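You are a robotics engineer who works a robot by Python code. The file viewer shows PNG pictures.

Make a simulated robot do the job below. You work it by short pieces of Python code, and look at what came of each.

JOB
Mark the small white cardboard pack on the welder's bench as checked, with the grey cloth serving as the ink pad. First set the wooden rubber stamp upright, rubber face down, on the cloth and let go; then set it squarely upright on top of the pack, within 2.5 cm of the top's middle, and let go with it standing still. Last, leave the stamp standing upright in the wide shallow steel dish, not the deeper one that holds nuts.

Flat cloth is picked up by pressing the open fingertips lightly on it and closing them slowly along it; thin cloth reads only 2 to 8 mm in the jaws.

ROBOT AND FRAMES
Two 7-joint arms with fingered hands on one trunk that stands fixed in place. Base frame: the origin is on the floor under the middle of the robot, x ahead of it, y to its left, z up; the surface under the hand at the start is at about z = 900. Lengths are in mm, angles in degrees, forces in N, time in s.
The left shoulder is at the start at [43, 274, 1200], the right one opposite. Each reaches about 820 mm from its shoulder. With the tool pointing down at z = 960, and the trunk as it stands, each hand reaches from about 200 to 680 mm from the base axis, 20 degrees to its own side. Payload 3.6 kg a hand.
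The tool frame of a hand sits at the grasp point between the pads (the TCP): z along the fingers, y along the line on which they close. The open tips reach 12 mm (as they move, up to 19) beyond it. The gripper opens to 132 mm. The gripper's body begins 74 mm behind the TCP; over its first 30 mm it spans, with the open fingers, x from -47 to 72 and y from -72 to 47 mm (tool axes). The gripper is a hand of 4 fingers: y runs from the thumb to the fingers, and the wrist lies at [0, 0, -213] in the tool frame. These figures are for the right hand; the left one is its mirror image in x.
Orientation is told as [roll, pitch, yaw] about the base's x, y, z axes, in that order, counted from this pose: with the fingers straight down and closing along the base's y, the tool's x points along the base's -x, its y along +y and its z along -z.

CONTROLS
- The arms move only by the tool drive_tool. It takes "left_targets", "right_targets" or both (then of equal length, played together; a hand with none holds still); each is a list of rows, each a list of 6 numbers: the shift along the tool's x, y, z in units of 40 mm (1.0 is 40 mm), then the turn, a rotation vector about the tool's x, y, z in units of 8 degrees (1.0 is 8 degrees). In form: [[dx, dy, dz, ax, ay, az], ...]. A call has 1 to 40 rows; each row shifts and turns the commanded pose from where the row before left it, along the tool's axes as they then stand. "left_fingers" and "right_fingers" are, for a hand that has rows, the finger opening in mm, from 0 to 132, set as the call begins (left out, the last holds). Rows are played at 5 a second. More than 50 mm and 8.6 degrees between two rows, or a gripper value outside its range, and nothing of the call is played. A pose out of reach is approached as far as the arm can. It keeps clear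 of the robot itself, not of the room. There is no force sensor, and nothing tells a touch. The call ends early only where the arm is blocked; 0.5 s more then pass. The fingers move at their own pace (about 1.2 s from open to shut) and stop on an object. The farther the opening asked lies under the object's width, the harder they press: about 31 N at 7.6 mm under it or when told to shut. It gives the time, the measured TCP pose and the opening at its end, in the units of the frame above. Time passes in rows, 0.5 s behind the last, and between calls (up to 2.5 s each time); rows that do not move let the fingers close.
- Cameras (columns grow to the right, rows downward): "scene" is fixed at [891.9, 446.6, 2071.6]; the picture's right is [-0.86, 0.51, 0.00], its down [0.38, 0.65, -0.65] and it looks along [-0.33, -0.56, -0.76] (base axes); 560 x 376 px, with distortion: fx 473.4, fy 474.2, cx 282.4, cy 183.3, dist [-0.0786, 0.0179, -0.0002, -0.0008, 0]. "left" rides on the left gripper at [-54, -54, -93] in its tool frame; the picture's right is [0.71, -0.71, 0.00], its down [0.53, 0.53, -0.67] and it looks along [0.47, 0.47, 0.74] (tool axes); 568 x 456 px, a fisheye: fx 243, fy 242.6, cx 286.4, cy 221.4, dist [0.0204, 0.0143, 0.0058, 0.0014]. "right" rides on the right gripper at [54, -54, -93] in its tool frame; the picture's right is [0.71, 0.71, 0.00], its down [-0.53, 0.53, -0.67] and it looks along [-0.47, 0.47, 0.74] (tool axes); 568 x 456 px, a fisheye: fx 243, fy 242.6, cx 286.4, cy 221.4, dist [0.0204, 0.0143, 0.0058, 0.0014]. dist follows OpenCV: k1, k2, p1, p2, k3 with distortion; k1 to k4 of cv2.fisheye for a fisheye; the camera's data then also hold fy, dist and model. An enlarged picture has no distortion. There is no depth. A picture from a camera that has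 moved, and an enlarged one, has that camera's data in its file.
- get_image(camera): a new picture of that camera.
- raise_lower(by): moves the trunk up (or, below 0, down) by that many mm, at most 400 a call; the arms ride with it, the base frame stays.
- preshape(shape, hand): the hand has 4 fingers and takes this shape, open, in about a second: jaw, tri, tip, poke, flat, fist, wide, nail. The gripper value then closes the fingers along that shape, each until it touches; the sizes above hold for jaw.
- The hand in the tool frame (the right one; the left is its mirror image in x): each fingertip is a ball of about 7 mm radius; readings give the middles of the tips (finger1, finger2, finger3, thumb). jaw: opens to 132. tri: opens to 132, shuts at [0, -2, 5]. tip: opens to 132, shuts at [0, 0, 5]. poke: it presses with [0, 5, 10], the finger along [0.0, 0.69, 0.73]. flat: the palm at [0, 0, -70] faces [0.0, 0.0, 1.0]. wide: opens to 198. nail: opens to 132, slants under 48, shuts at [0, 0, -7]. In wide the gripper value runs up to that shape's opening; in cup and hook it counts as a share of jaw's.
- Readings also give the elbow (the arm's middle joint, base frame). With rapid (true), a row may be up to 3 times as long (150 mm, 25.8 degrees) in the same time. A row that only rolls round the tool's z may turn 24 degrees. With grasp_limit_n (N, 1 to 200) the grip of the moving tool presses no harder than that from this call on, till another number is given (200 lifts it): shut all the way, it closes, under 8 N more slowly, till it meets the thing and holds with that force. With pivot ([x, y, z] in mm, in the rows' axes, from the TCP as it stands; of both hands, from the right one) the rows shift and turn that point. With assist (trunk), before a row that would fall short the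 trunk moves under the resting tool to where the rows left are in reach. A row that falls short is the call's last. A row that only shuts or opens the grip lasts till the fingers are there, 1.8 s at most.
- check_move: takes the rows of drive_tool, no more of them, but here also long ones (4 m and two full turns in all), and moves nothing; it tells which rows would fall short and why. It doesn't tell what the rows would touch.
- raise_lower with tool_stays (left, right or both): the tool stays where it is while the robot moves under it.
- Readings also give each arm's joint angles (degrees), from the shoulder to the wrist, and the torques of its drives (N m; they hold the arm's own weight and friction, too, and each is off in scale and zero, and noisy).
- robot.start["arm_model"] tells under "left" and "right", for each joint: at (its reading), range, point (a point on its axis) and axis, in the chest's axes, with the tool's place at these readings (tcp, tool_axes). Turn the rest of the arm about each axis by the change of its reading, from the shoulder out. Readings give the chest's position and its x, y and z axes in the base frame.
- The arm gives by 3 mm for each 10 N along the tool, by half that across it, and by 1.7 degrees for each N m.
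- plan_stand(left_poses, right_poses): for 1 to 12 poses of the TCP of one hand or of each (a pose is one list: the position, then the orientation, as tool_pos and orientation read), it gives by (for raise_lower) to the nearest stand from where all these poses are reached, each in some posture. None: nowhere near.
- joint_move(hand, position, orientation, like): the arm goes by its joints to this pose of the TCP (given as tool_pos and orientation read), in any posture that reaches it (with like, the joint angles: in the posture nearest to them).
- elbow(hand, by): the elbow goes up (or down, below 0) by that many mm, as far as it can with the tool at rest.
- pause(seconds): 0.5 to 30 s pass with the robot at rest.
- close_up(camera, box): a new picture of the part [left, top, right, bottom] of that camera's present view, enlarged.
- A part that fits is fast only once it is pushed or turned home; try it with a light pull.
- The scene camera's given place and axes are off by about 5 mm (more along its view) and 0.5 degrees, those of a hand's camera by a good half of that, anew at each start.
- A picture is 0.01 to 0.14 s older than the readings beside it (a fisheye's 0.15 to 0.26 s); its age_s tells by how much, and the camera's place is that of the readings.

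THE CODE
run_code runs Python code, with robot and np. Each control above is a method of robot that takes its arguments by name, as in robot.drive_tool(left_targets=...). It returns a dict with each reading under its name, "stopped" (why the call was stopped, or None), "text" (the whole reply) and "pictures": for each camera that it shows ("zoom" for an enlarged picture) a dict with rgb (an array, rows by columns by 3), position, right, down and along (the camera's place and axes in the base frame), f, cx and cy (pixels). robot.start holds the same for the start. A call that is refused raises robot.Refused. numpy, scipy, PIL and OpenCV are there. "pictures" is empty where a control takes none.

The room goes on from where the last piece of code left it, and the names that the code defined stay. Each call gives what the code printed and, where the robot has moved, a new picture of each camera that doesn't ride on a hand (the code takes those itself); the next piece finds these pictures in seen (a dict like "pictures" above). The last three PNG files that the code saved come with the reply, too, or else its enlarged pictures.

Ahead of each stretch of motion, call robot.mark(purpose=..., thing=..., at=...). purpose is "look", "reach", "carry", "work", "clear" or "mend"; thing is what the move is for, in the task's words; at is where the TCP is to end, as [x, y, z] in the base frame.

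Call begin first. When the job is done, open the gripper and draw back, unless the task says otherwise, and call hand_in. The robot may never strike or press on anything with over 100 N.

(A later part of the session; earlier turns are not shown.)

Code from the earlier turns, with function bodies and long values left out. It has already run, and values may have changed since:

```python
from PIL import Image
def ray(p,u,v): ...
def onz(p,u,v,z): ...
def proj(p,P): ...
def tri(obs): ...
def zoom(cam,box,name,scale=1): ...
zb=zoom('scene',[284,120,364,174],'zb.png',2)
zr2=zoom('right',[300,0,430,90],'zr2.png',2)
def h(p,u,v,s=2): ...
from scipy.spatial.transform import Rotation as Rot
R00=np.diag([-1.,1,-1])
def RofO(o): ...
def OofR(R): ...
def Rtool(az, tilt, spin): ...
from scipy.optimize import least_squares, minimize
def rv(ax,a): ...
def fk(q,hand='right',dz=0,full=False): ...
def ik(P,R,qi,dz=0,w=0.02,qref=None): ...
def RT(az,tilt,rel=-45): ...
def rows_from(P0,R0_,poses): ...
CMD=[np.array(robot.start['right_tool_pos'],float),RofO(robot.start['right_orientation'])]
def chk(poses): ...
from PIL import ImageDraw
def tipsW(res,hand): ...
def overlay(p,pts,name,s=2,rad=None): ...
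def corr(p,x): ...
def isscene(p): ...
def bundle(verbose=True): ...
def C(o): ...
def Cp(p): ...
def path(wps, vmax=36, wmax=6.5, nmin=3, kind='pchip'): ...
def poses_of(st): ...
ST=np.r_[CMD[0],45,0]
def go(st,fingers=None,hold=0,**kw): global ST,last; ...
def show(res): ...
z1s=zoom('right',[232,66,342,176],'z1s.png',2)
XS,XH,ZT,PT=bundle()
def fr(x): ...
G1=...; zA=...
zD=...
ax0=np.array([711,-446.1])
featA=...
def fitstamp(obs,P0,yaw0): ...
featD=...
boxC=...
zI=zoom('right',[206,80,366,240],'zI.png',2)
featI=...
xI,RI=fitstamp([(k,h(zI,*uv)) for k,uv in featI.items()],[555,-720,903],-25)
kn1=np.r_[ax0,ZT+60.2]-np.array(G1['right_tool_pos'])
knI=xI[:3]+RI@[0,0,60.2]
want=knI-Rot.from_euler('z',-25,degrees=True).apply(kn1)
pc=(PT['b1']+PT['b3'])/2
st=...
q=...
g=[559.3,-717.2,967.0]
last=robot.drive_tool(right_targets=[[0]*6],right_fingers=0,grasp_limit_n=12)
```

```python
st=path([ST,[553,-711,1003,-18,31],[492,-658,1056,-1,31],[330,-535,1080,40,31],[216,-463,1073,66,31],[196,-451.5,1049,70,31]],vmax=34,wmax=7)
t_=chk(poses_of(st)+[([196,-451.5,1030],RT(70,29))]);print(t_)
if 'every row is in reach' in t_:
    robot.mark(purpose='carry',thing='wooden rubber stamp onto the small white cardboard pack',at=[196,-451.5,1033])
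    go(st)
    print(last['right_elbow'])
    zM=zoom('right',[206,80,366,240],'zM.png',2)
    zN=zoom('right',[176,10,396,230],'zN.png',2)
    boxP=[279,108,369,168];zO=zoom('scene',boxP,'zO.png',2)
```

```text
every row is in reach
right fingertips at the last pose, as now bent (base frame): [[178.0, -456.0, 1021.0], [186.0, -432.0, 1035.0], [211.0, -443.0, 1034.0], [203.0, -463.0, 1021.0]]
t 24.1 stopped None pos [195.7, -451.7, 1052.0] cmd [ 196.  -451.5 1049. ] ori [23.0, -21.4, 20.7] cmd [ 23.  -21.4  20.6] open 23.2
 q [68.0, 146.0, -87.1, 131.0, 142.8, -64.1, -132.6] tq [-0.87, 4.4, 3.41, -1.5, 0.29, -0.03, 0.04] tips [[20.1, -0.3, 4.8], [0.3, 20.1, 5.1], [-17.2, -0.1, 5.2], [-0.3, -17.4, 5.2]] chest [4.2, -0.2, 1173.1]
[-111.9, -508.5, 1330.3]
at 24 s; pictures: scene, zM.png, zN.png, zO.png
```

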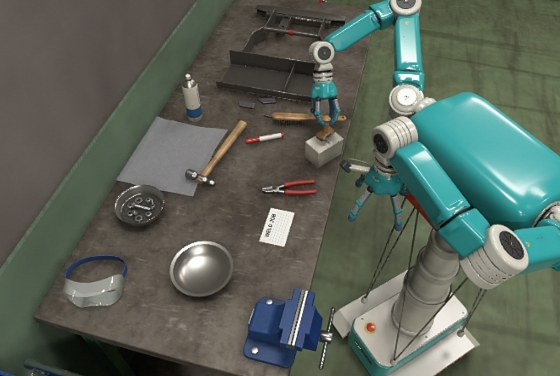

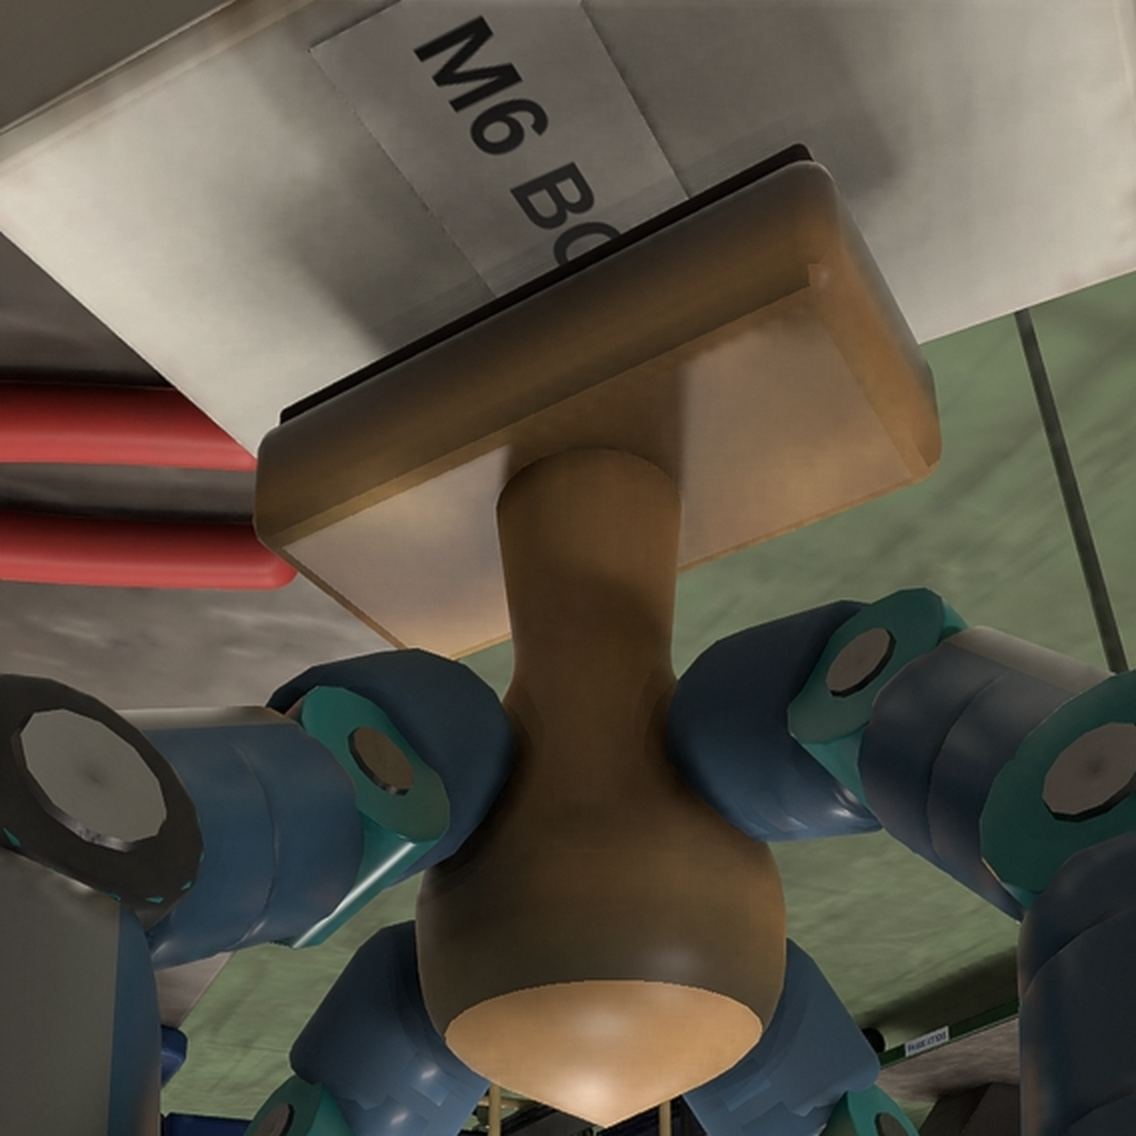

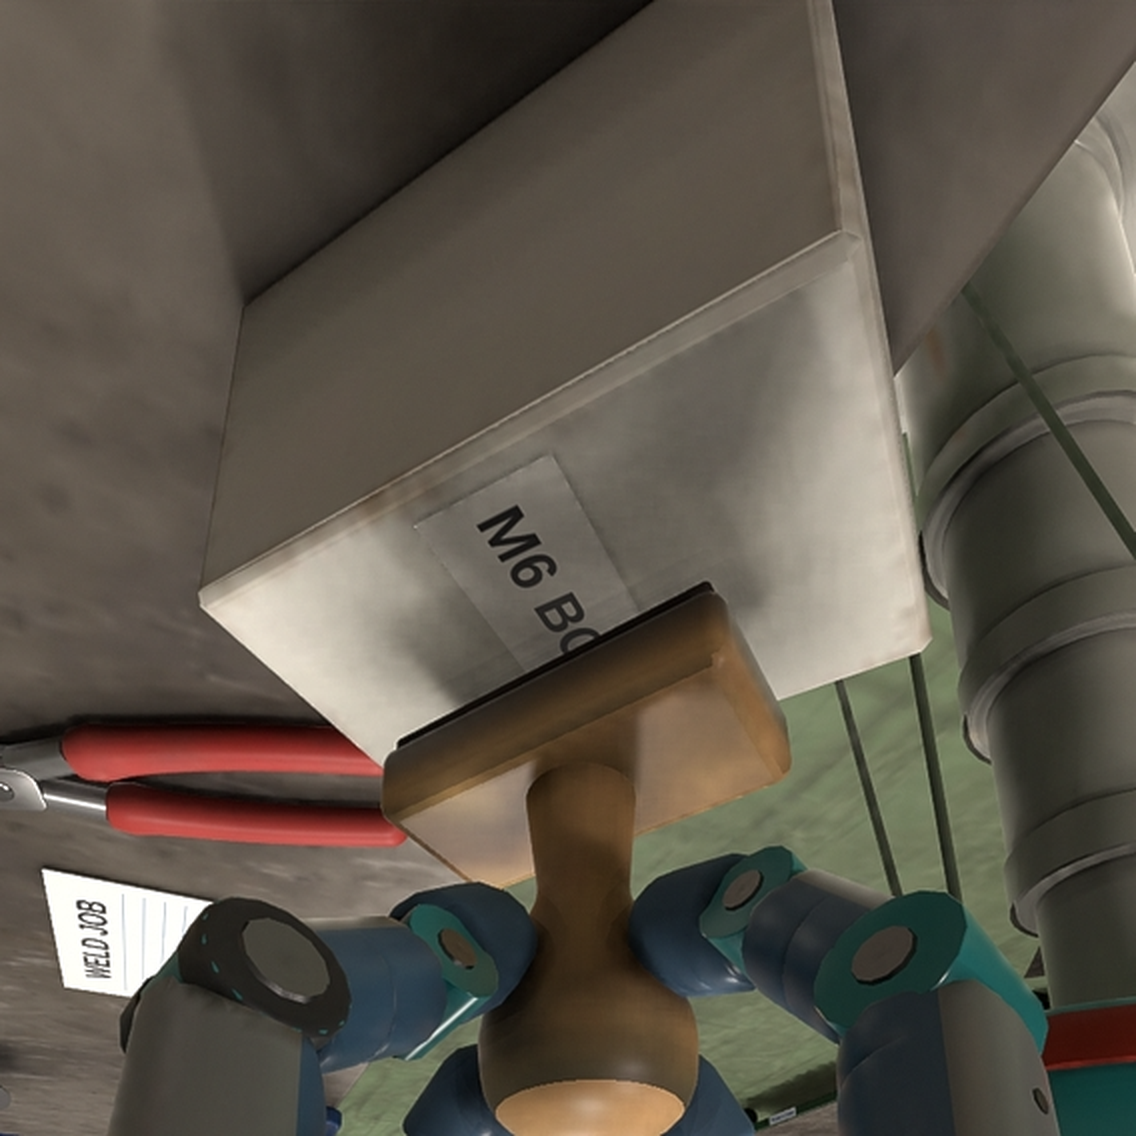

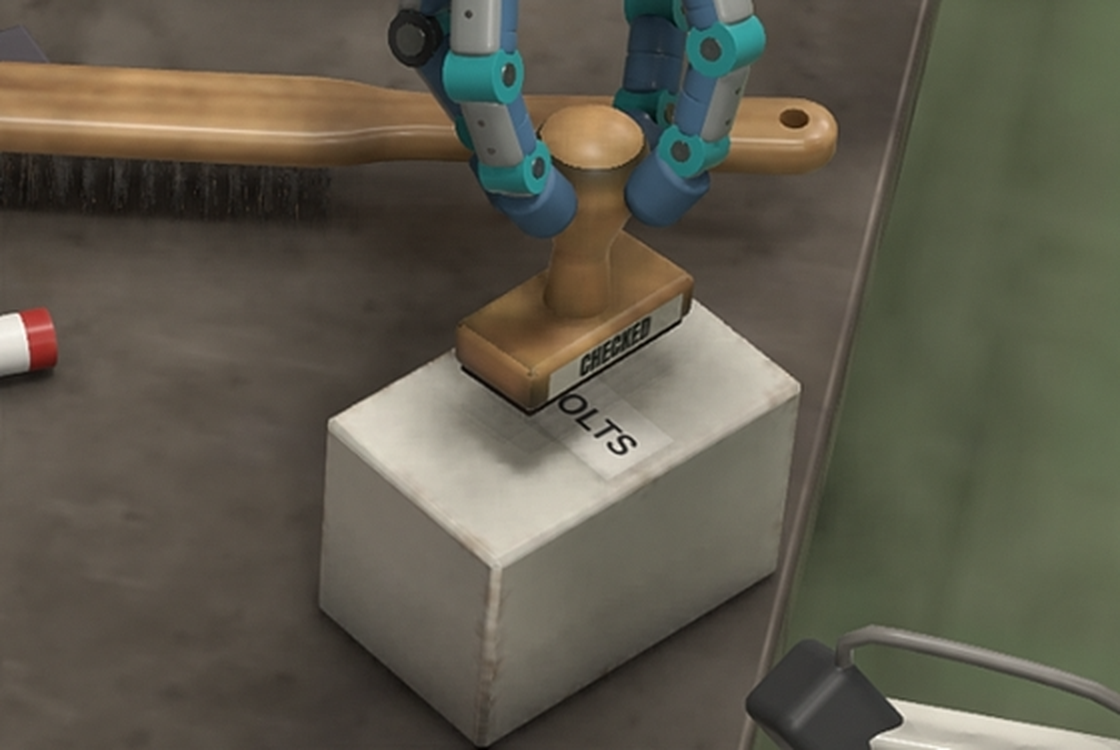

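```python
featM=dict(r1=(803,143),r2=(281,411),t1=(809,287),t2=(925,478),t4=(273,548),apex=(607,1128),capL=(446,1033),capR=(763,1030),capN=(604,980))
obsM=[(k,h(zM,*uv)) for k,uv in featM.items()]
xM,RM=fitstamp(obsM,[197,-448,986],67)
xM2,RM2=fitstamp(obsM+[('t2',h(zO,688,277)),('t3',h(zO,531,372)),('t4',h(zO,462,326))],[197,-448,986],67)
for k,o in dict(l1=[h(zN,553,454),h(zb,522,187)],l4=[h(zN,414,526),h(zb,449,231)],b1=[h(zN,203,599),h(zb,303,301)],b3=[h(zN,928,643),h(zb,829,261)],b4=[h(zN,851,241),h(zb,639,111)],bb=[h(zN,244,306),h(zb,291,510)]).items():
    print(k,*tri([C(x) for x in o]),PT.get(k))
print(tri([C(h(zN,553,454)),C(h(zr2,470,42))]),tri([C(h(zN,414,526)),C(h(zr2,344,245))]))
```

```text
face centre [ 197.9 -447.3  990.7] tilt about x,y [ 2.7 -2.6] yaw 68.6 rms 0.28 corner z [988.6 991.6 992.9 989.9] knob [ 195.2 -450.1 1050.8]
face centre [ 198.8 -447.5  990. ] tilt about x,y [ 1.3 -2.5] yaw 67.9 rms 0.71 corner z [988.3 991.  991.7 989. ] knob [ 196.1 -448.9 1050.1]
l1 [ 189.1 -478.6  971.5] [0.9377742832382794, 0.9377742832383734] [ 189.9 -479.   971.5]
l4 [ 212.7 -475.2  971.2] [0.635926422568422, 0.6359264225685282] [ 213.  -475.8  970.8]
b1 [ 254.2 -474.2  969.1] [0.995828951022804, 0.995828951022677] [ 254.9 -474.4  969.6]
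b3 [ 138.9 -422.4  969.3] [0.4397882954650376, 0.43978829546492165] [ 139.1 -422.8  968.7]
b4 [ 148.5 -488.4  969.5] [0.7445294124391829, 0.7445294124391484] None
bb [ 255.  -474.2  897.4] [0.6401220875894575, 0.6401220875895917] [ 255.8 -473.9  898.3]
(array([ 189. , -478.4,  971. ]), [0.8243476224958326, 0.8243476224958858]) (array([ 212.6, -475.3,  971. ]), [0.7197208216929426, 0.7197208216930858])
at 24 s; pictures: none, as the robot has not moved
```

```python
from scipy.optimize import minimize_scalar
def Rst(x): return Rot.from_rotvec([x[3],x[4],0],degrees=True).as_matrix()@Rot.from_euler('z',x[5],degrees=True).as_matrix()
def model(m):
    a,b,a1,b1,h1,a2,b2,h2,H,rc,hc=m
    return dict(r1=[a,b,0],r2=[-a,b,0],r3=[-a,-b,0],r4=[a,-b,0],t1=[a1,b1,h1],t4=[-a1,b1,h1],t2=[a2,-b2,h2],t3=[-a2,-b2,h2],apex=[0,0,H])
def resid(x,m,obs):
    R=Rst(x);M=model(m);out=[]
    for k,o in obs:
        oo,d=ray(*C(o));w=0.5 if isscene(o[0]) else 1
        if k in M: out+=list(w*np.cross(x[:3]+R@np.array(M[k])-oo,d))
        else:
            th=np.linspace(0,2*np.pi,1440);c=x[:3]+(R@np.c_[m[9]*np.cos(th),m[9]*np.sin(th),np.full_like(th,m[10])].T).T
            out.append(w*np.linalg.norm(np.cross(c-oo,d),axis=1).min())
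    return np.array(out)
o1=[(k,h(z1s,*uv)) for k,uv in dict(r1=(797,108),r2=(226,360),t1=(797,257),t4=(226,501),t2=(908,472),t3=(383,670),capL=(409,1003),capR=(716,1003),capN=(563,926),capF=(563,1092)).items()]
oA=[(k,h(zA,*uv)) for k,uv in featA.items()]
def f(y):
    m=y[:11];return np.r_[resid(np.r_[y[11:13],ZT,0,0,y[13]],m,o1),resid(np.r_[y[14:16],y[16],0,0,y[13]],m,oA),(y[16]-ZT)/1.0]
s=least_squares(f,[28,13,28,14,16,28,14,16,76,13,68.5,711,-446,122.5,709.3,-444,ZT],diff_step=1e-4);MM=s.x[:11];print(s.x,np.sqrt((s.fun**2).mean()))
def fit2(obs,P0,yaw0):
    s=least_squares(lambda x:resid(x,MM,obs),np.r_[P0,0.1,0.1,yaw0],x_scale=1,diff_step=None);x=s.x;R=Rst(x)
    print('face',x[:3],'tilt',x[3:5],'long axis',round(x[5]%180,1),'rms',np.sqrt((s.fun**2).mean()).round(2),'corners z',np.array([(x[:3]+R@np.array(model(MM)[k]))[2] for k in('r1','r2','r3','r4')]),'knob',x[:3]+R@[0,0,60.2]);return x,R
fit2([(k,h(zI,*uv)) for k,uv in featI.items()],[557,-718,903],100)
fit2([(k,h(zD,*uv)) for k,uv in featD.items()],[557,-718,915],100)
xM,RM=fit2(obsM,[197,-448,986],190)
xM2,RM2=fit2(obsM+[('t2',h(zO,688,277)),('t3',h(zO,531,372)),('t4',h(zO,462,326)),('r3',h(zO,530,414)),('r2',h(zO,462,372))],[197,-448,986],190)
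def drawst(p,x,name):
    R=Rst(x);M=model(MM);th=np.linspace(0,2*np.pi,8,endpoint=False)
    pts=[x[:3]+R@np.array(v) for v in M.values()]+[x[:3]+R@[MM[9]*np.cos(t),MM[9]*np.sin(t),MM[10]] for t in th]
    pc_=Cp(p);im=Image.fromarray(p['rgb']);im=im.resize((im.width*2,im.height*2),Image.LANCZOS);d=ImageDraw.Draw(im)
    for X in pts:
        u,v=(proj(pc_,X)+.5)*2-.5;d.line([u-5,v,u+5,v],fill='lime');d.line([u,v-5,u,v+5],fill='lime')
    im.save(name)
drawst(zM,xM,'a.png');drawst(zO,xM,'b.png')
```

```text
[  28.7   13.7   28.5   13.8   15.7   28.8   13.6   15.    76.7   13.4
   69.6  712.  -445.9  122.7  710.8 -443.5  897.7] 0.25625128328473556
face [ 560.9 -718.3  902.6] tilt [-0.1 -0.2] long axis 100.2 rms 0.16 corners z [902.5 902.6 902.7 902.6] knob [ 560.7 -718.2  962.8]
face [ 561.5 -722.5  915.9] tilt [-0.6 -2.3] long axis 99.5 rms 0.15 corners z [914.8 915.8 916.9 915.9] knob [ 559.1 -721.8  976. ]
face [ 195.3 -446.3  989.9] tilt [ 2.9 -2. ] long axis 11.8 rms 0.23 corners z [988.  990.6 991.7 989.2] knob [ 193.2 -449.3 1050. ]
face [ 195.6 -447.2  990.6] tilt [ 3.4 -2.5] long axis 10.9 rms 0.52 corners z [988.3 991.4 992.8 989.7] knob [ 193.  -450.8 1050.6]
at 24 s; pictures: a.png, b.png
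```

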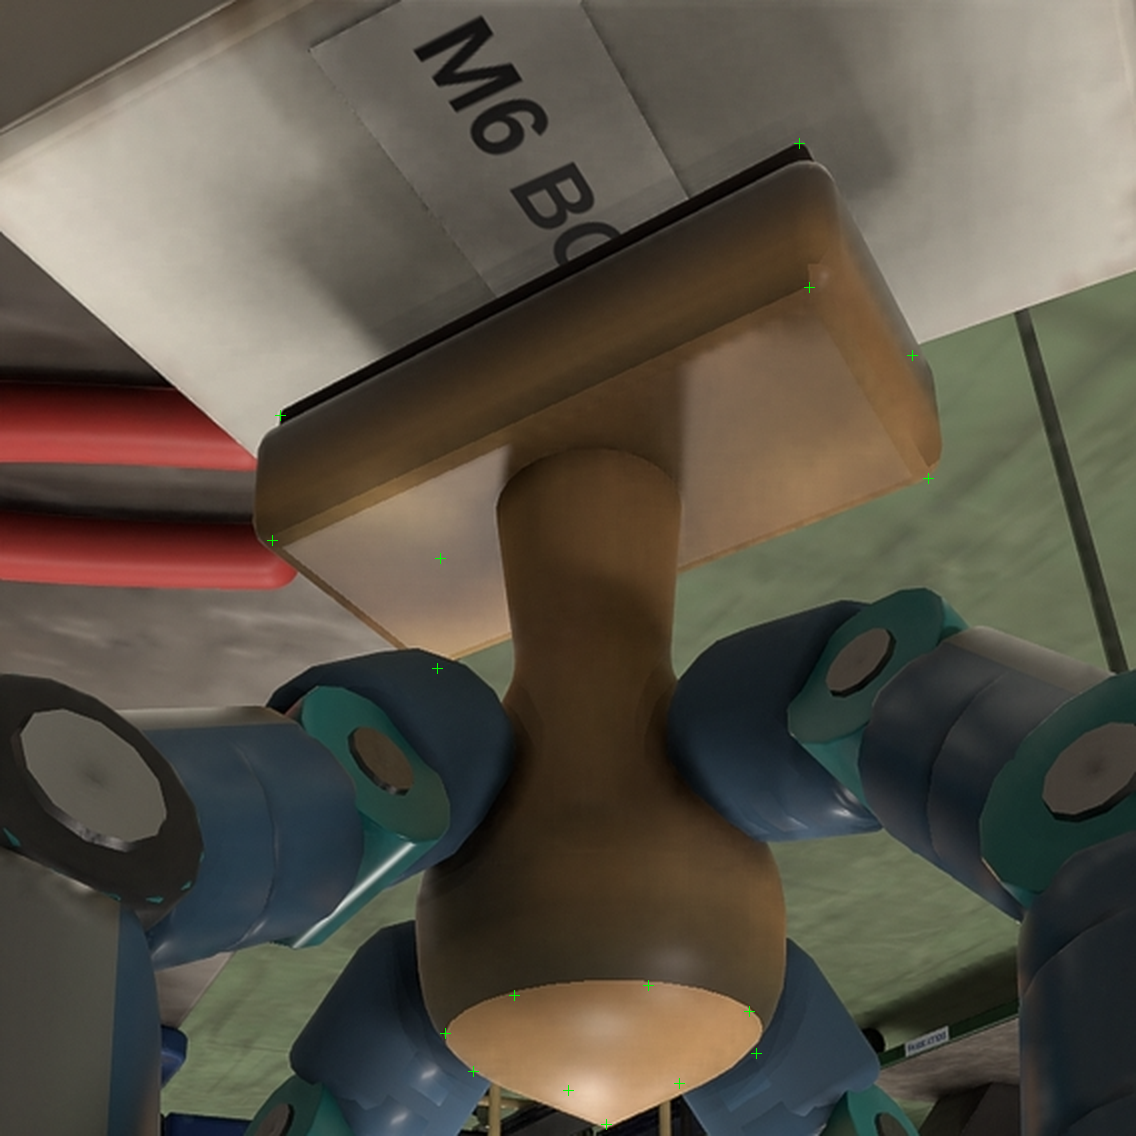

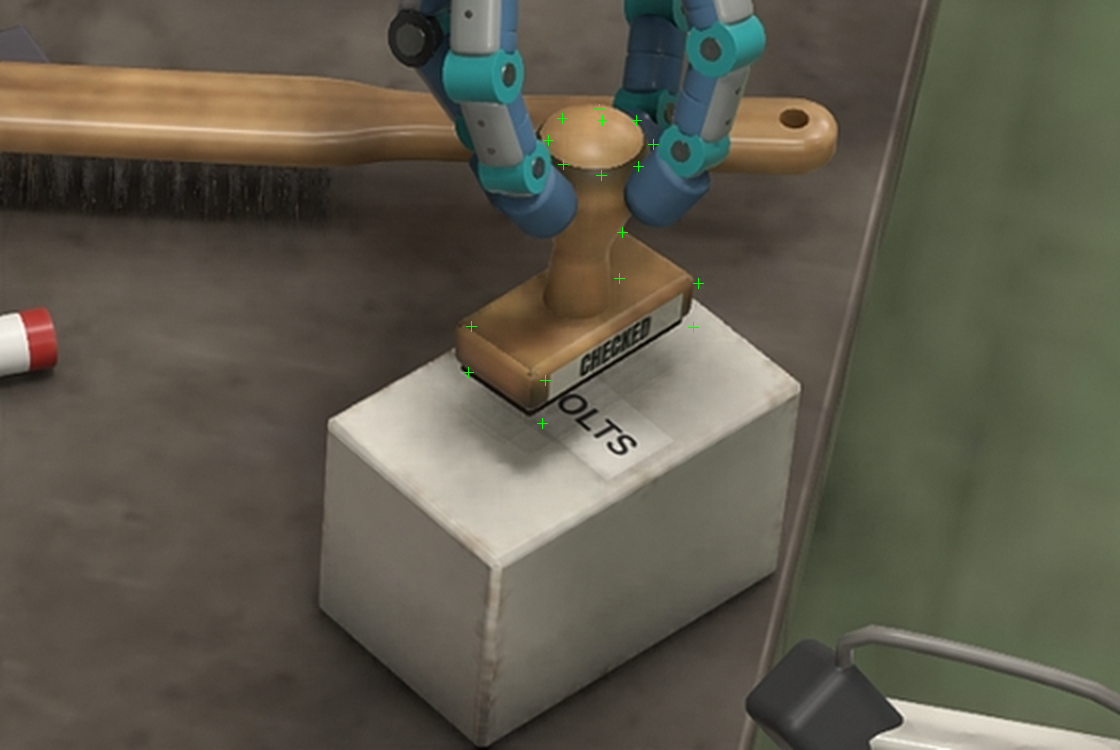

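```python
def state_of(P_,R):
    z=R[:,2];az=np.degrees(np.arctan2(z[1],z[0]));tilt=np.degrees(np.arccos(-z[2]))
    a=np.radians(az);Rz=Rot.from_rotvec(-np.array([np.sin(a),-np.cos(a),0])*np.radians(tilt)).as_matrix()@R@R00.T
    rel=(np.degrees(np.arctan2(Rz[1,0],Rz[0,0]))-az+180)%360-180
    return np.r_[P_,az,tilt,rel]
def poses_of(st): return [(w[:3],RT(w[3],w[4],w[5])) for w in st]
ST=state_of(CMD[0],CMD[1]);print(ST)
Rc=Rot.from_rotvec([-3.1,2.2,0],degrees=True).as_matrix()
tgt=state_of([199.6,-449.8,1028.7],Rc@CMD[1]);print(tgt)
st=path([ST,tgt],vmax=9);print(np.array(st))
t_=chk(poses_of(st));print(t_)
if 'every row is in reach' in t_:
    robot.mark(purpose='carry',thing='wooden rubber stamp onto the small white cardboard pack',at=[float(x) for x in tgt[:3]])
    go(st)
    zP=zoom('right',[206,80,366,240],'zP.png',2)
    zQ=zoom('scene',boxP,'zQ.png',2)
```

```text
[ 196.  -451.5 1049.    70.    31.   -45. ]
[ 199.6 -449.8 1028.7   71.9   27.4  -47.2]
[[ 196.2 -451.4 1047.9   70.1   30.8  -45.1]
 [ 196.8 -451.1 1044.5   70.4   30.2  -45.5]
 [ 197.8 -450.7 1038.9   71.    29.2  -46.1]
 [ 198.8 -450.2 1033.2   71.5   28.2  -46.7]
 [ 199.4 -449.9 1029.8   71.8   27.6  -47.1]
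 [ 199.6 -449.8 1028.7   71.9   27.4  -47.2]]
every row is in reach
right fingertips at the last pose, as now bent (base frame): [[181.0, -454.0, 1020.0], [190.0, -431.0, 1033.0], [214.0, -442.0, 1032.0], [206.0, -462.0, 1021.0]]
t 25.8 stopped None pos [198.5, -447.8, 1033.1] cmd [ 199.6 -449.8 1028.7] ori [20.9, -18.5, 21.4] cmd [ 20.8 -18.2  21.4] open 23.3
 q [65.5, 143.4, -86.5, 132.8, 138.3, -60.3, -128.8] tq [-0.68, 4.27, 2.61, -1.04, -0.14, 0.3, 0.01] tips [[20.1, -0.3, 4.8], [0.3, 20.1, 5.1], [-17.2, -0.7, 4.9], [-0.3, -17.4, 5.2]] chest [3.9, 0.1, 1173.1]
at 26 s; pictures: scene, zP.png, zQ.png
```

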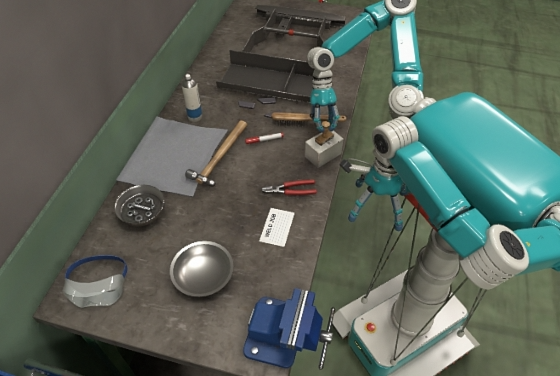

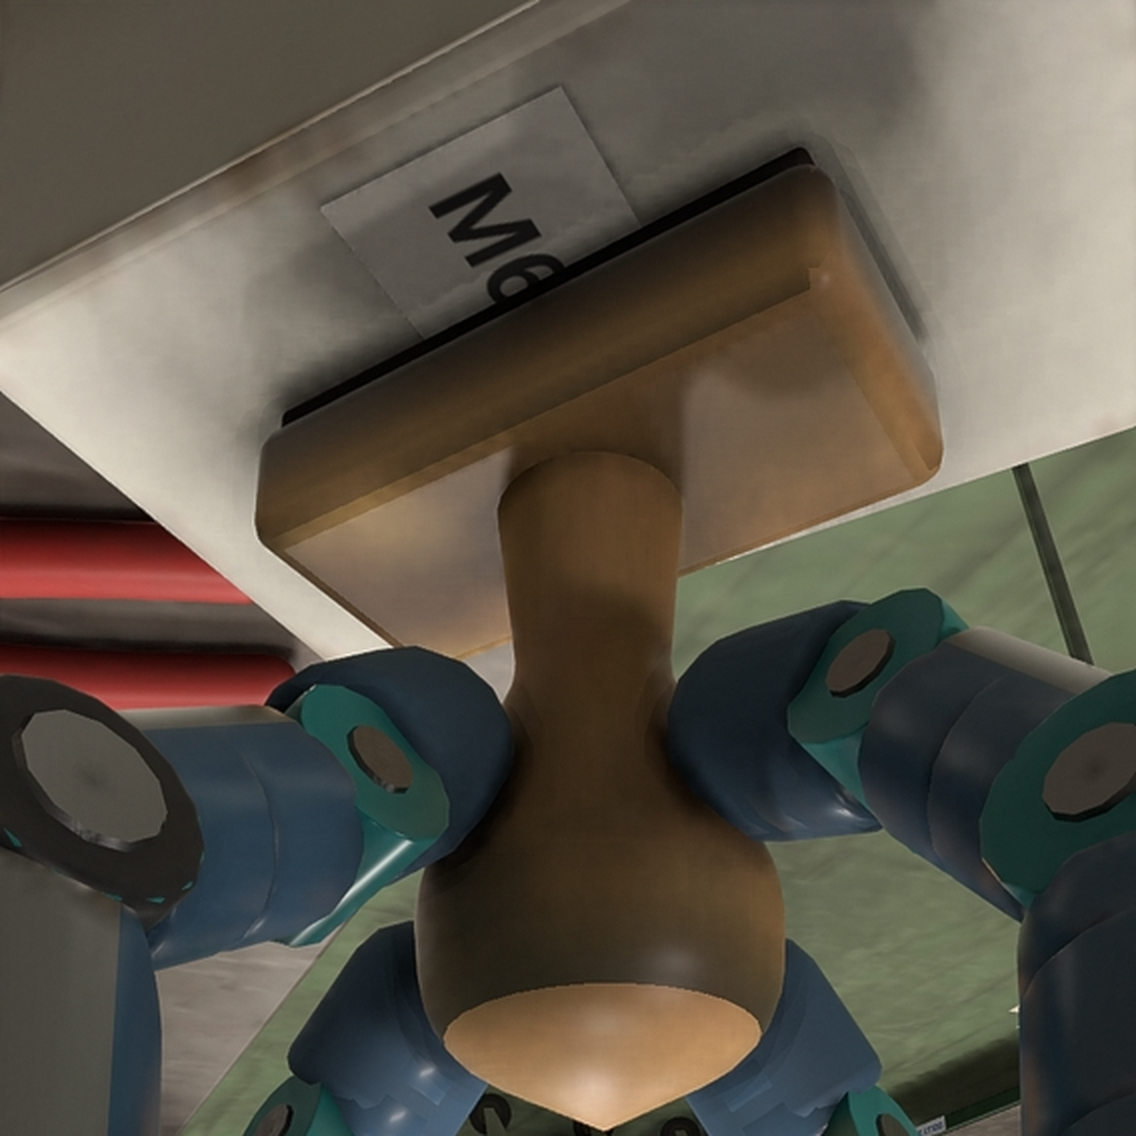

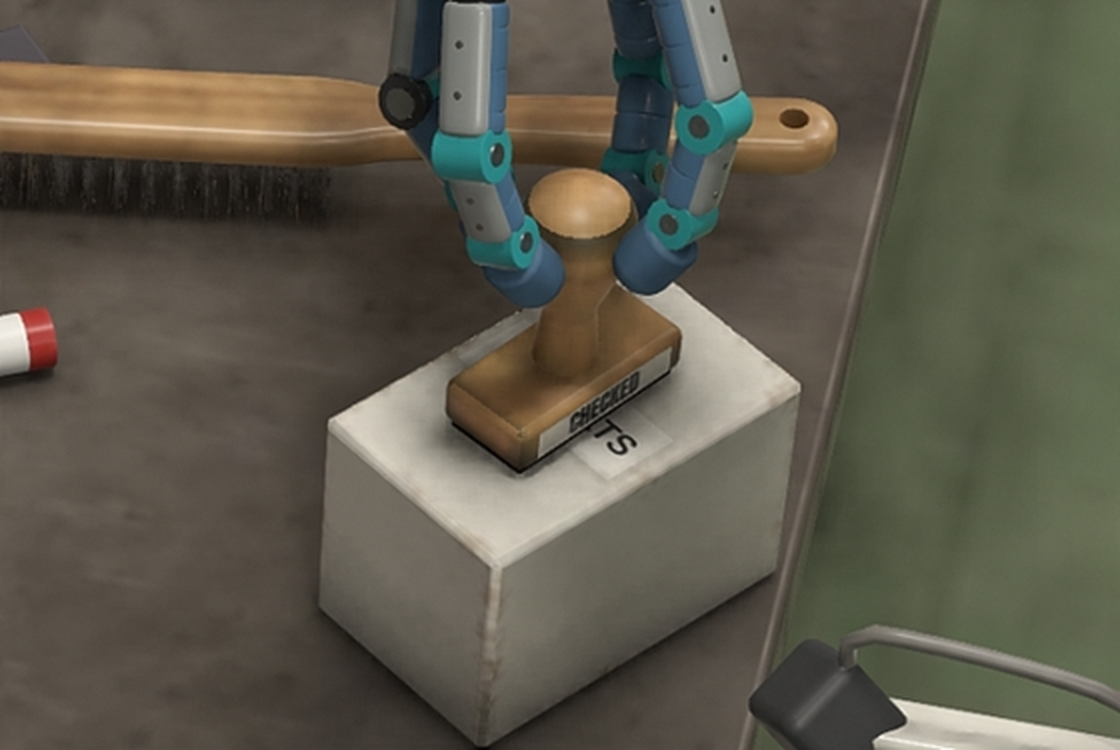

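```python
robot.mark(purpose='clear',thing='let go of the wooden rubber stamp on the pack',at=[float(x) for x in ST[:3]])
last=robot.drive_tool(right_targets=[[0]*6]*11,right_fingers=90);show(last)
zR=zoom('right',[206,90,366,250],'zR.png',2)
zS=zoom('scene',boxP,'zS.png',2)
zT=zoom('scene',[150,232,256,304],'zT.png',2)
```

```text
t 29.3 stopped None pos [199.7, -450.3, 1032.0] cmd [ 199.6 -449.8 1028.7] ori [20.9, -18.5, 21.4] cmd [ 20.8 -18.2  21.4] open 89.1
 q [65.5, 143.2, -86.7, 132.9, 138.2, -60.0, -128.8] tq [-0.16, 5.68, 3.01, -1.23, 0.2, 0.05, -0.01] tips [[51.8, -0.2, 6.3], [-0.1, 52.2, 4.5], [-51.7, 0.3, 5.3], [-0.3, -51.9, 5.5]] chest [4.2, -0.2, 1173.1]
at 29 s; pictures: scene, zR.png, zS.png, zT.png
```

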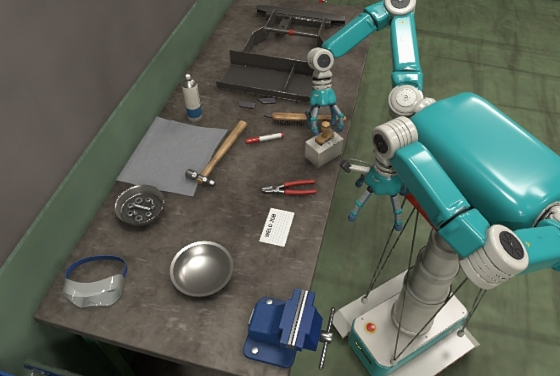

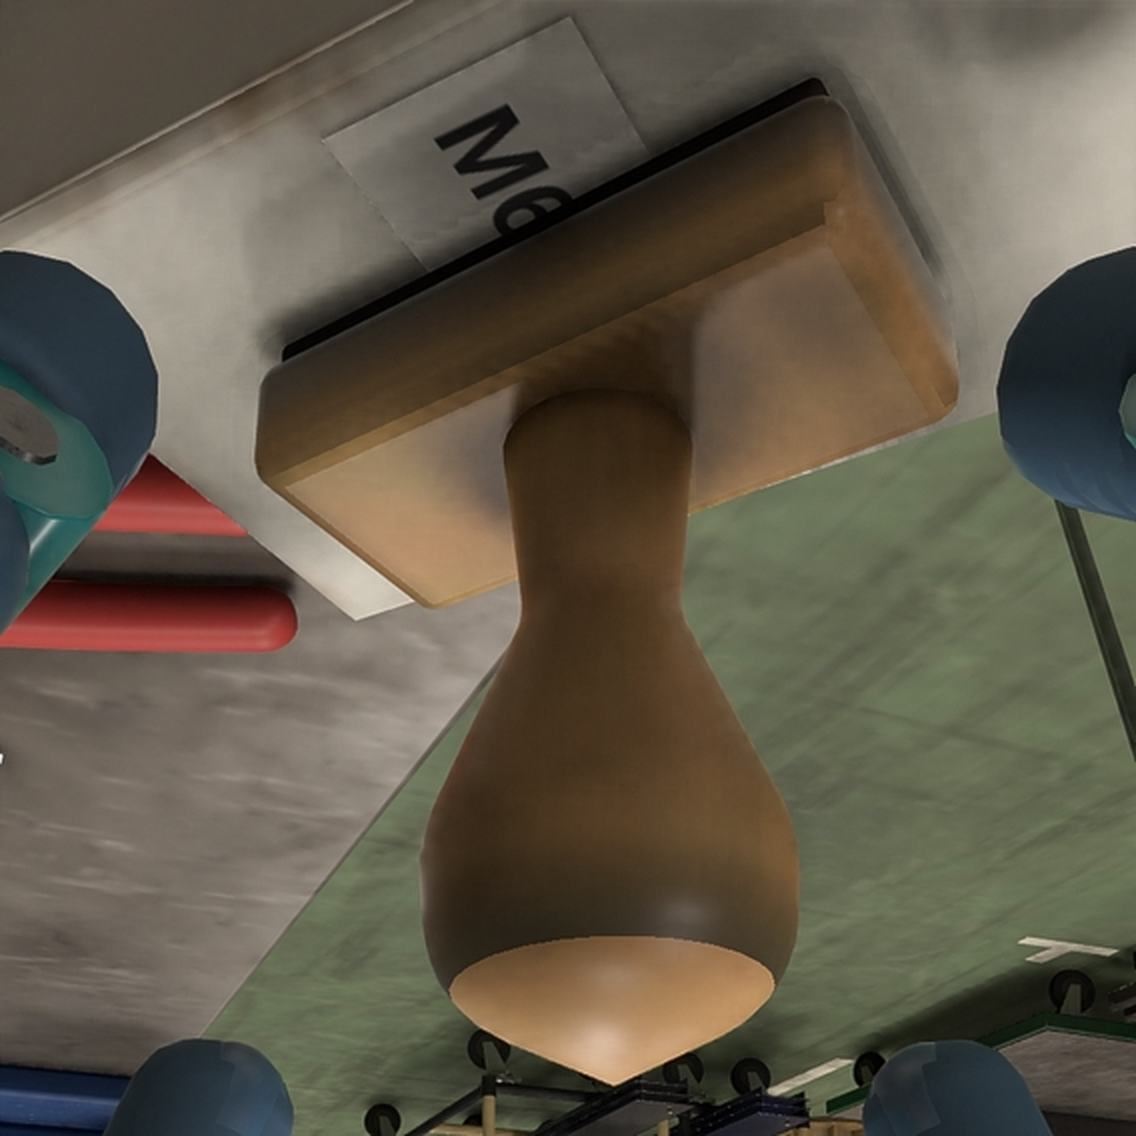

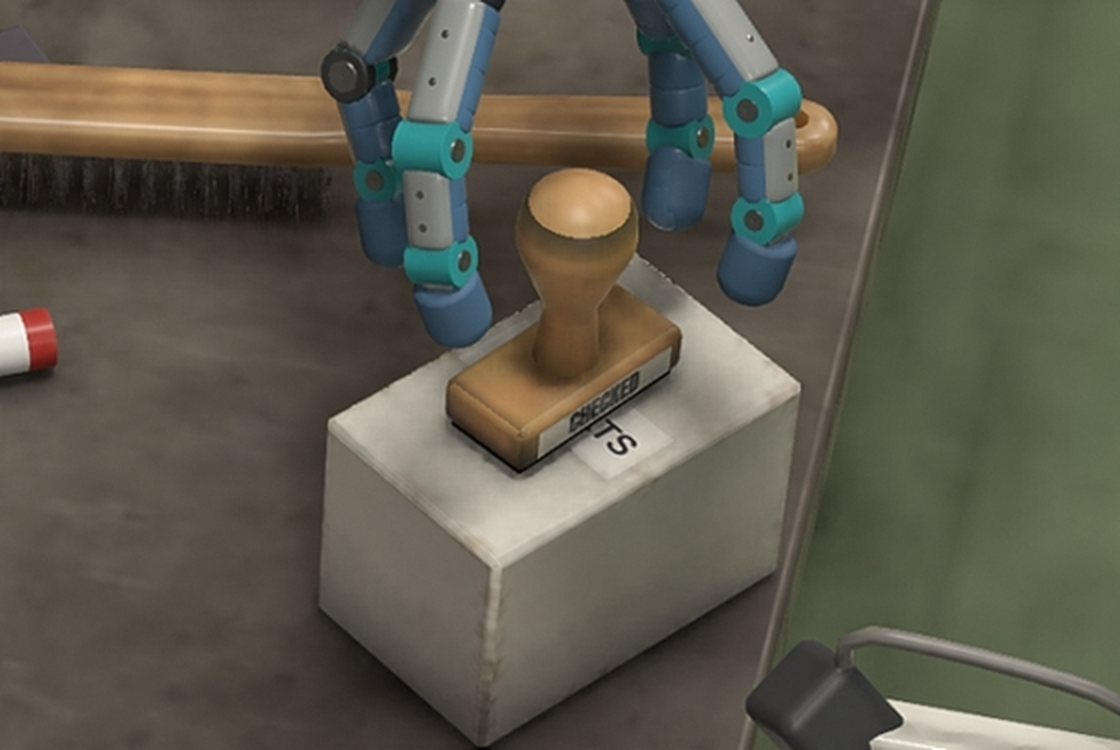

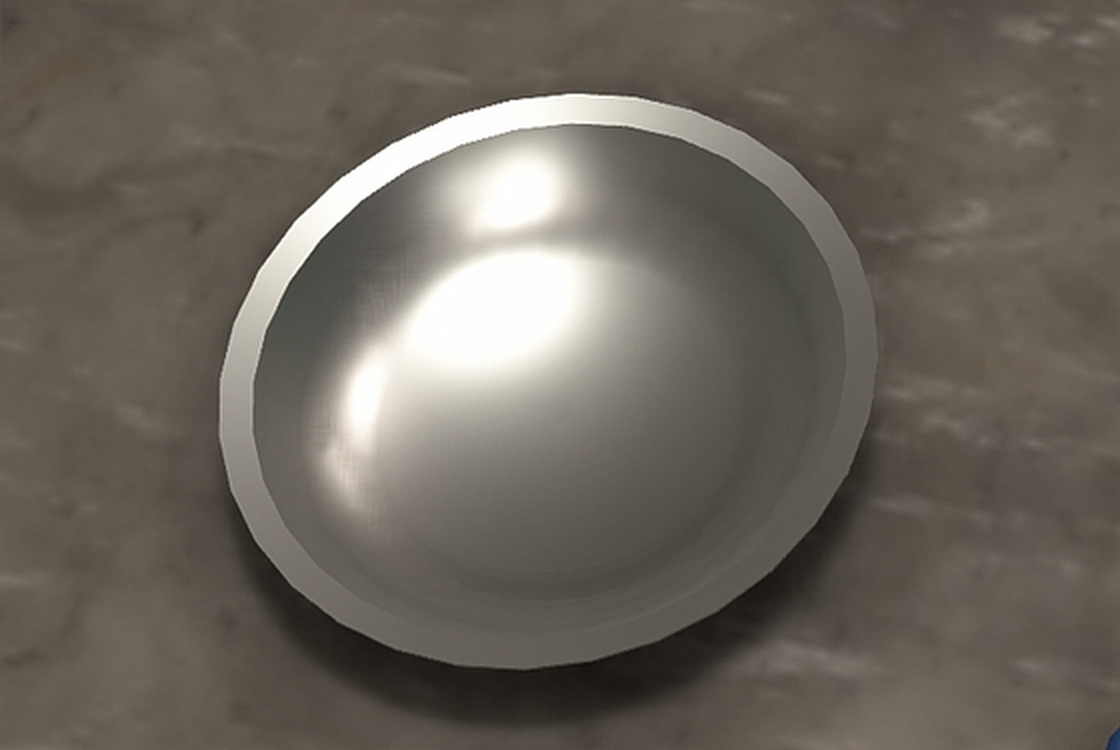

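```python
featR=dict(r1=(818,77),r2=(283,349),t1=(825,224),t2=(942,418),t3=(435,609),t4=(275,486),apex=(613,1085),capL=(450,990),capR=(776,986),capN=(613,936))
xR,RR=fit2([(k,h(zR,*uv)) for k,uv in featR.items()],[197,-448,971],190)
print('off middle',np.linalg.norm(xR[:2]-pc[:2]))
print('scene check',[onz(*C(h(zS,*uv)),971) for uv in [(520,472),(453,426),(676,366)]])
kn=xR[:3]+RR@[0,0,60.2]
Rg3=RT(76,35,-45);g3=kn-4.5*Rg3[:,2]-np.array([0.1,-0.5,3.0]);print(kn,g3)
s3=np.r_[g3,76,35,-45]
st2=path([s3,[203,-447,1065,74,35,-45],[290,-415,1090,60,34.5,-45],[500,-335,1075,30,33.5,-45],[690,-258,1030,7,32.5,-45],[738,-241,987,3,32,-45]],vmax=36,wmax=7)
print(chk(poses_of([s3]+st2+[np.array([739,-241,960,3,30,-45])])))
q=np.array(last['right_joint angles'])
for w in [s3]+st2:
    q,e,er=ik(w[:3],RT(*w[3:]),q);print(w,q,round(e,1))
```

```text
face [ 197.5 -445.9  970.9] tilt [ 0.1 -0.1] long axis 11.5 rms 0.22 corners z [970.9 971.  971.  970.9] knob [ 197.4 -446.  1031.1]
off middle 2.7220047840082158
scene check [array([ 223. , -431.7,  971. ]), array([ 228.9, -455.1,  971. ]), array([ 165. , -443.8,  971. ])]
[ 197.4 -446.  1031.1] [ 196.6 -448.  1031.8]
every row is in reach
right fingertips at the last pose, as now bent (base frame): [[706.0, -205.0, 939.0], [770.0, -202.0, 977.0], [773.0, -274.0, 976.0], [710.0, -278.0, 939.0]]
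[ 196.6 -448.  1031.8   76.    35.   -45. ] [  69.4  141.5  -93.6  128.4  143.9  -63.7 -141.4] 0.0
[ 196.8 -448.  1037.7   75.8   35.   -45. ] [  69.5  142.   -92.6  128.4  144.3  -64.6 -140.7] 0.0
[ 199.5 -447.6 1055.1   75.    35.   -45. ] [  69.9  143.2  -89.5  128.1  145.6  -66.9 -138.4] 0.0
[ 217.6 -442.4 1075.6   71.2   34.9  -45. ] [  69.9  142.6  -84.4  127.9  147.1  -66.7 -131.3] 0.0
[ 249.3 -430.6 1085.4   66.1   34.7  -45. ] [  69.   139.   -79.2  128.3  146.7  -62.4 -121.3] 0.0
[ 281.9 -418.  1089.8   61.2   34.5  -45. ] [  67.4  134.5  -74.3  128.4  144.5  -57.7 -110.7] 0.0
[ 315.  -405.7 1089.7   56.2   34.4  -45. ] [ 65.5 129.2 -69.5 128.1 140.1 -53.1 -99. ] 0.0
[ 348.  -393.3 1088.5   51.3   34.2  -45. ] [ 64.  123.2 -65.1 127.2 133.2 -50.1 -85.8] 0.0
[ 381.  -380.8 1086.4   46.5   34.1  -45. ] [ 63.9 116.3 -61.8 125.6 124.2 -49.2 -71.5] 0.0
[ 413.8 -368.3 1083.8   41.7   33.9  -45. ] [ 65.4 109.  -60.5 123.3 114.5 -50.3 -57.9] 0.0
[ 446.7 -355.7 1080.7   37.2   33.8  -45. ] [ 67.8 101.5 -60.6 120.3 105.8 -52.6 -46.2] 0.0
[ 479.4 -343.1 1077.3   32.7   33.6  -45. ] [ 70.5  94.3 -61.6 116.5  98.4 -55.1 -36.7] 0.0
[ 512.1 -330.2 1073.6   28.4   33.4  -45. ] [ 73.1  87.3 -63.  111.8  92.3 -57.7 -29.1] 0.0
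[ 544.5 -317.1 1069.1   24.2   33.3  -45. ] [ 75.5  80.5 -64.6 106.4  87.3 -59.9 -23. ] 0.0
[ 576.7 -303.7 1063.6   20.    33.1  -45. ] [ 77.6  73.8 -66.3 100.1  83.2 -61.6 -18.1] 0.0
[ 608.7 -290.4 1056.7   16.    33.   -45. ] [ 79.5  67.1 -67.9  92.8  79.9 -62.7 -14.6] 0.0
[ 640.3 -277.4 1048.2   12.3   32.8  -45. ] [ 81.2  60.3 -69.4  84.4  77.4 -63.3 -12.3] 0.0
[ 671.6 -265.  1037.6    8.8   32.6  -45. ] [ 82.6  53.2 -70.7  74.5  75.8 -63.1 -11.7] 0.0
[ 701.6 -253.7 1023.1    5.9   32.4  -45. ] [ 83.6  45.6 -71.7  62.8  75.1 -62.1 -13. ] 0.0
[ 722.6 -246.3 1004.     4.2   32.2  -45. ] [ 83.6  39.3 -72.2  52.4  75.  -60.3 -15.5] 0.0
[ 734.2 -242.3  991.3    3.3   32.   -45. ] [ 83.6  35.  -72.2  45.1  75.4 -58.9 -18. ] 0.0
[ 738. -241.  987.    3.   32.  -45.] [ 83.6  33.4 -72.1  42.2  75.6 -58.4 -19.1] 0.0
at 29 s; pictures: scene
```

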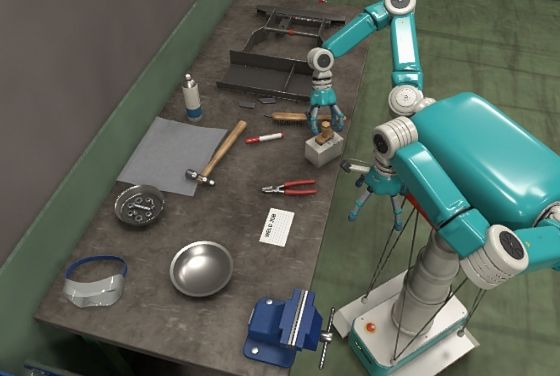

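```python
robot.mark(purpose='reach',thing='wooden rubber stamp on the pack',at=[float(x) for x in g3])
st=path([ST,s3],wmax=6,nmin=4);print(np.array(st))
go(st,fingers=50)
last=robot.drive_tool(right_targets=[[0]*6],right_fingers=0,grasp_limit_n=12);show(last);G3=last
zU=zoom('right',[206,90,366,250],'zU.png',2)
zV=zoom('scene',boxP,'zV.png',2)
```

```text
[[ 199.4 -449.7 1028.9   72.2   27.9  -47. ]
 [ 198.7 -449.3 1029.7   73.2   29.7  -46.5]
 [ 197.6 -448.6 1030.9   74.7   32.6  -45.7]
 [ 196.9 -448.2 1031.6   75.7   34.4  -45.2]
 [ 196.6 -448.  1031.8   76.    35.   -45. ]]
t 30.9 stopped None pos [195.5, -448.3, 1035.4] cmd [ 196.6 -448.  1031.8] ori [26.6, -24.0, 25.2] cmd [ 26.3 -23.9  25.3] open 49.3
 q [69.7, 142.1, -92.8, 128.3, 144.4, -64.9, -141.0] tq [-0.52, 4.84, 3.28, -0.89, 0.23, 0.04, 0.02] tips [[30.7, -0.4, 4.3], [-0.4, 30.6, 5.3], [-31.7, -0.3, 5.6], [-0.4, -31.5, 5.9]] chest [4.3, -0.2, 1173.1]
t 32.4 stopped None pos [195.5, -448.3, 1035.2] cmd [ 196.6 -448.  1031.8] ori [26.5, -24.1, 25.2] cmd [ 26.3 -23.9  25.3] open 25.8
 q [69.7, 142.1, -92.8, 128.4, 144.4, -64.8, -141.0] tq [-0.13, 4.88, 3.27, -1.01, 0.32, 0.03, 0.0] tips [[19.0, 0.4, 4.5], [0.5, 21.3, 4.6], [-20.2, -0.6, 4.1], [-0.4, -17.8, 5.2]] chest [4.2, -0.2, 1173.1]
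at 32 s; pictures: scene, zU.png, zV.png
```

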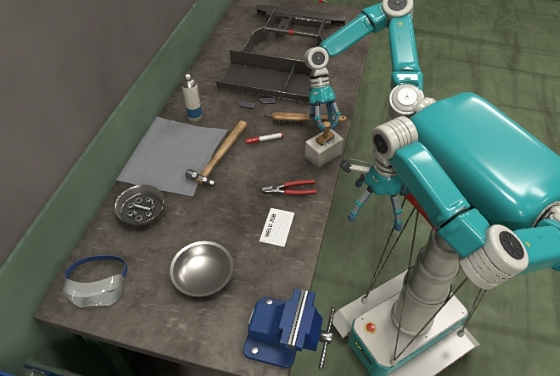

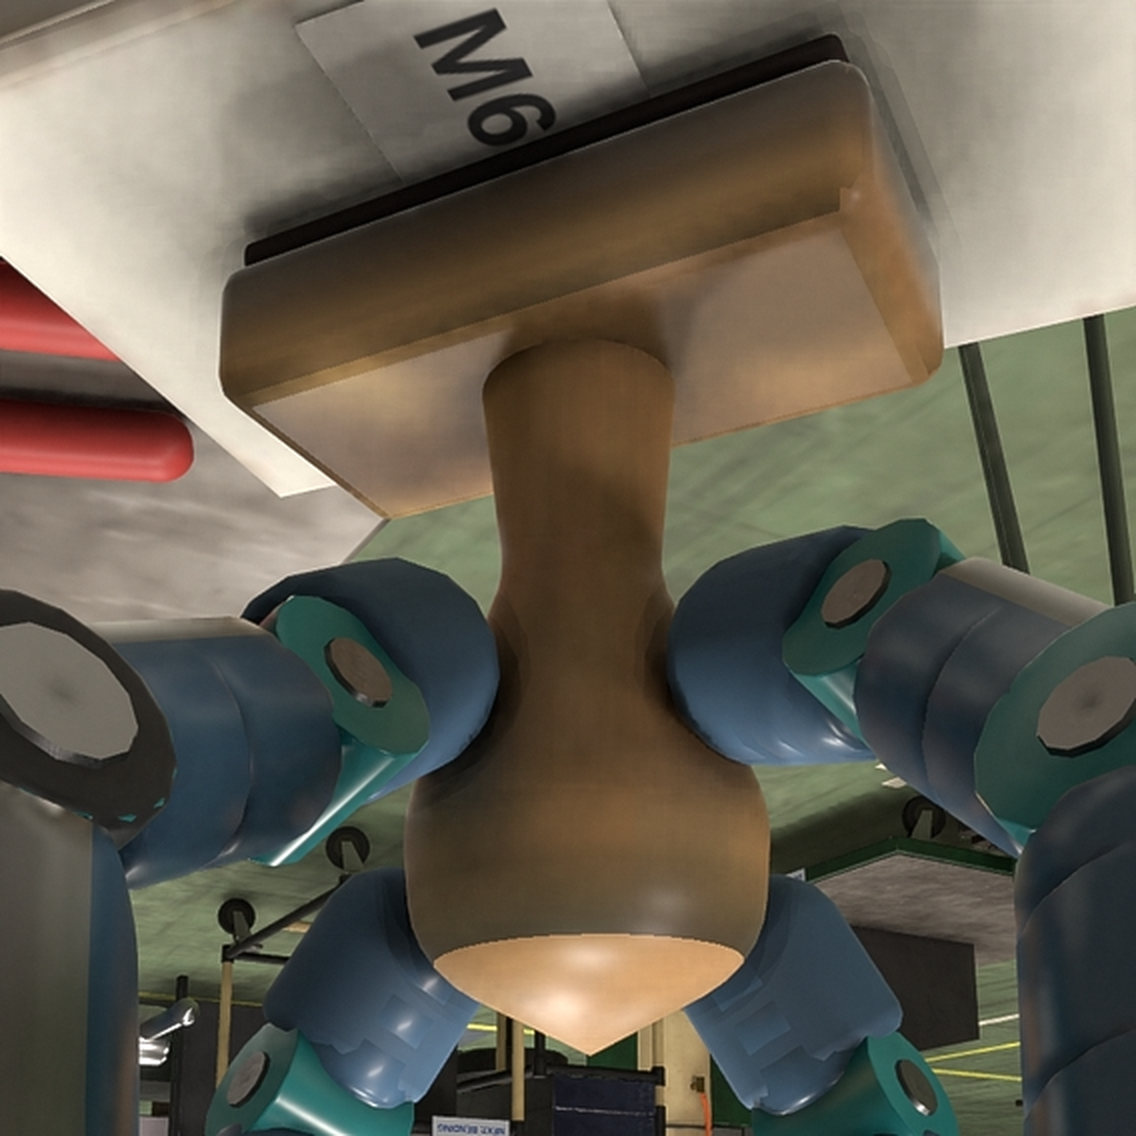

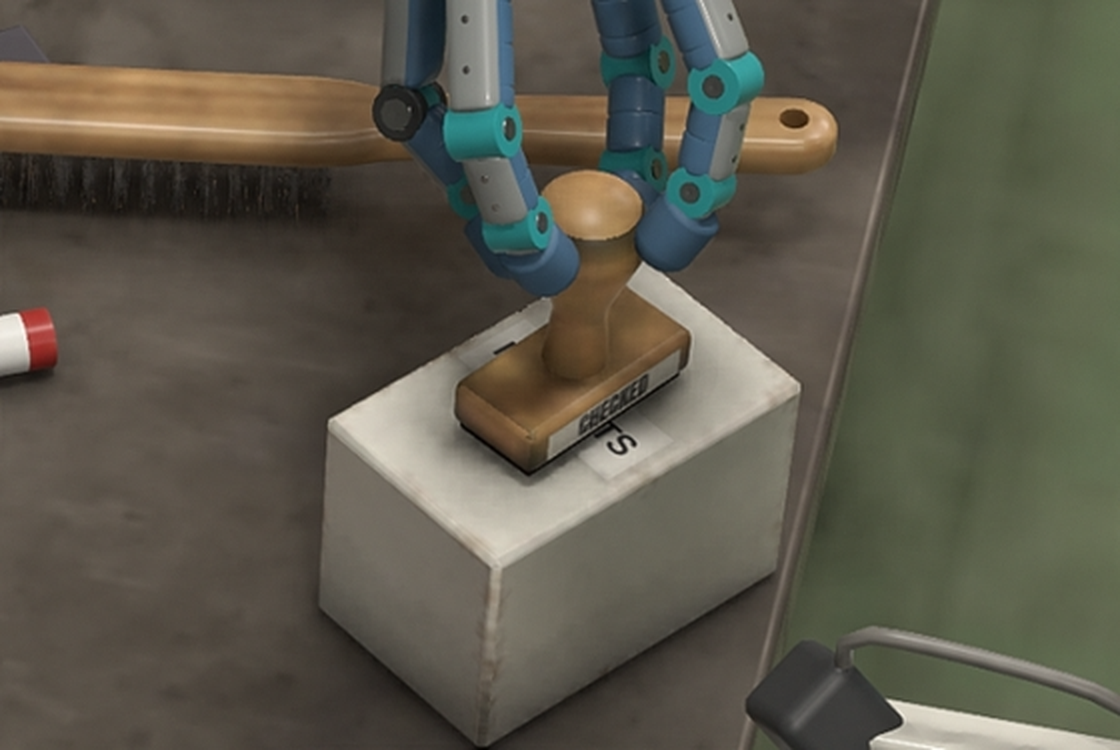

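```python
st=path([ST,[203,-447,1065,74,35,-45],[290,-415,1090,60,34.7,-45],[500,-335,1075,30,34,-45],[692,-257,1030,7,33.3,-45],[739,-241,984,3,33,-45]],vmax=36,wmax=7)
t_=chk(poses_of(st));print(t_)
if 'every row is in reach' in t_:
    robot.mark(purpose='carry',thing='wooden rubber stamp into the wide shallow steel dish',at=[739,-241,962])
    go(st)
    zW=zoom('right',[206,90,366,250],'zW.png',2)
    zX=zoom('right',[140,0,430,290],'zX.png',2)
    boxD=[150,222,256,304];zY=zoom('scene',boxD,'zY.png',2)
```

```text
every row is in reach
right fingertips at the last pose, as now bent (base frame): [[728.0, -228.0, 975.0], [752.0, -225.0, 991.0], [752.0, -254.0, 991.0], [730.0, -254.0, 976.0]]
t 37.3 stopped None pos [737.4, -241.9, 987.1] cmd [ 739. -241.  984.] ori [24.6, -22.7, -46.8] cmd [ 24.7 -22.7 -47. ] open 25.2
 q [80.8, 33.5, -64.9, 44.4, 68.5, -60.3, -18.7] tq [13.14, 8.59, 2.93, 0.61, -0.23, 0.31, 0.03] tips [[18.0, 0.5, 5.2], [0.5, 21.3, 4.6], [-20.2, -0.6, 4.1], [-0.4, -17.8, 5.2]] chest [6.2, 0.5, 1175.3]
at 37 s; pictures: scene, zW.png, zX.png, zY.png
```

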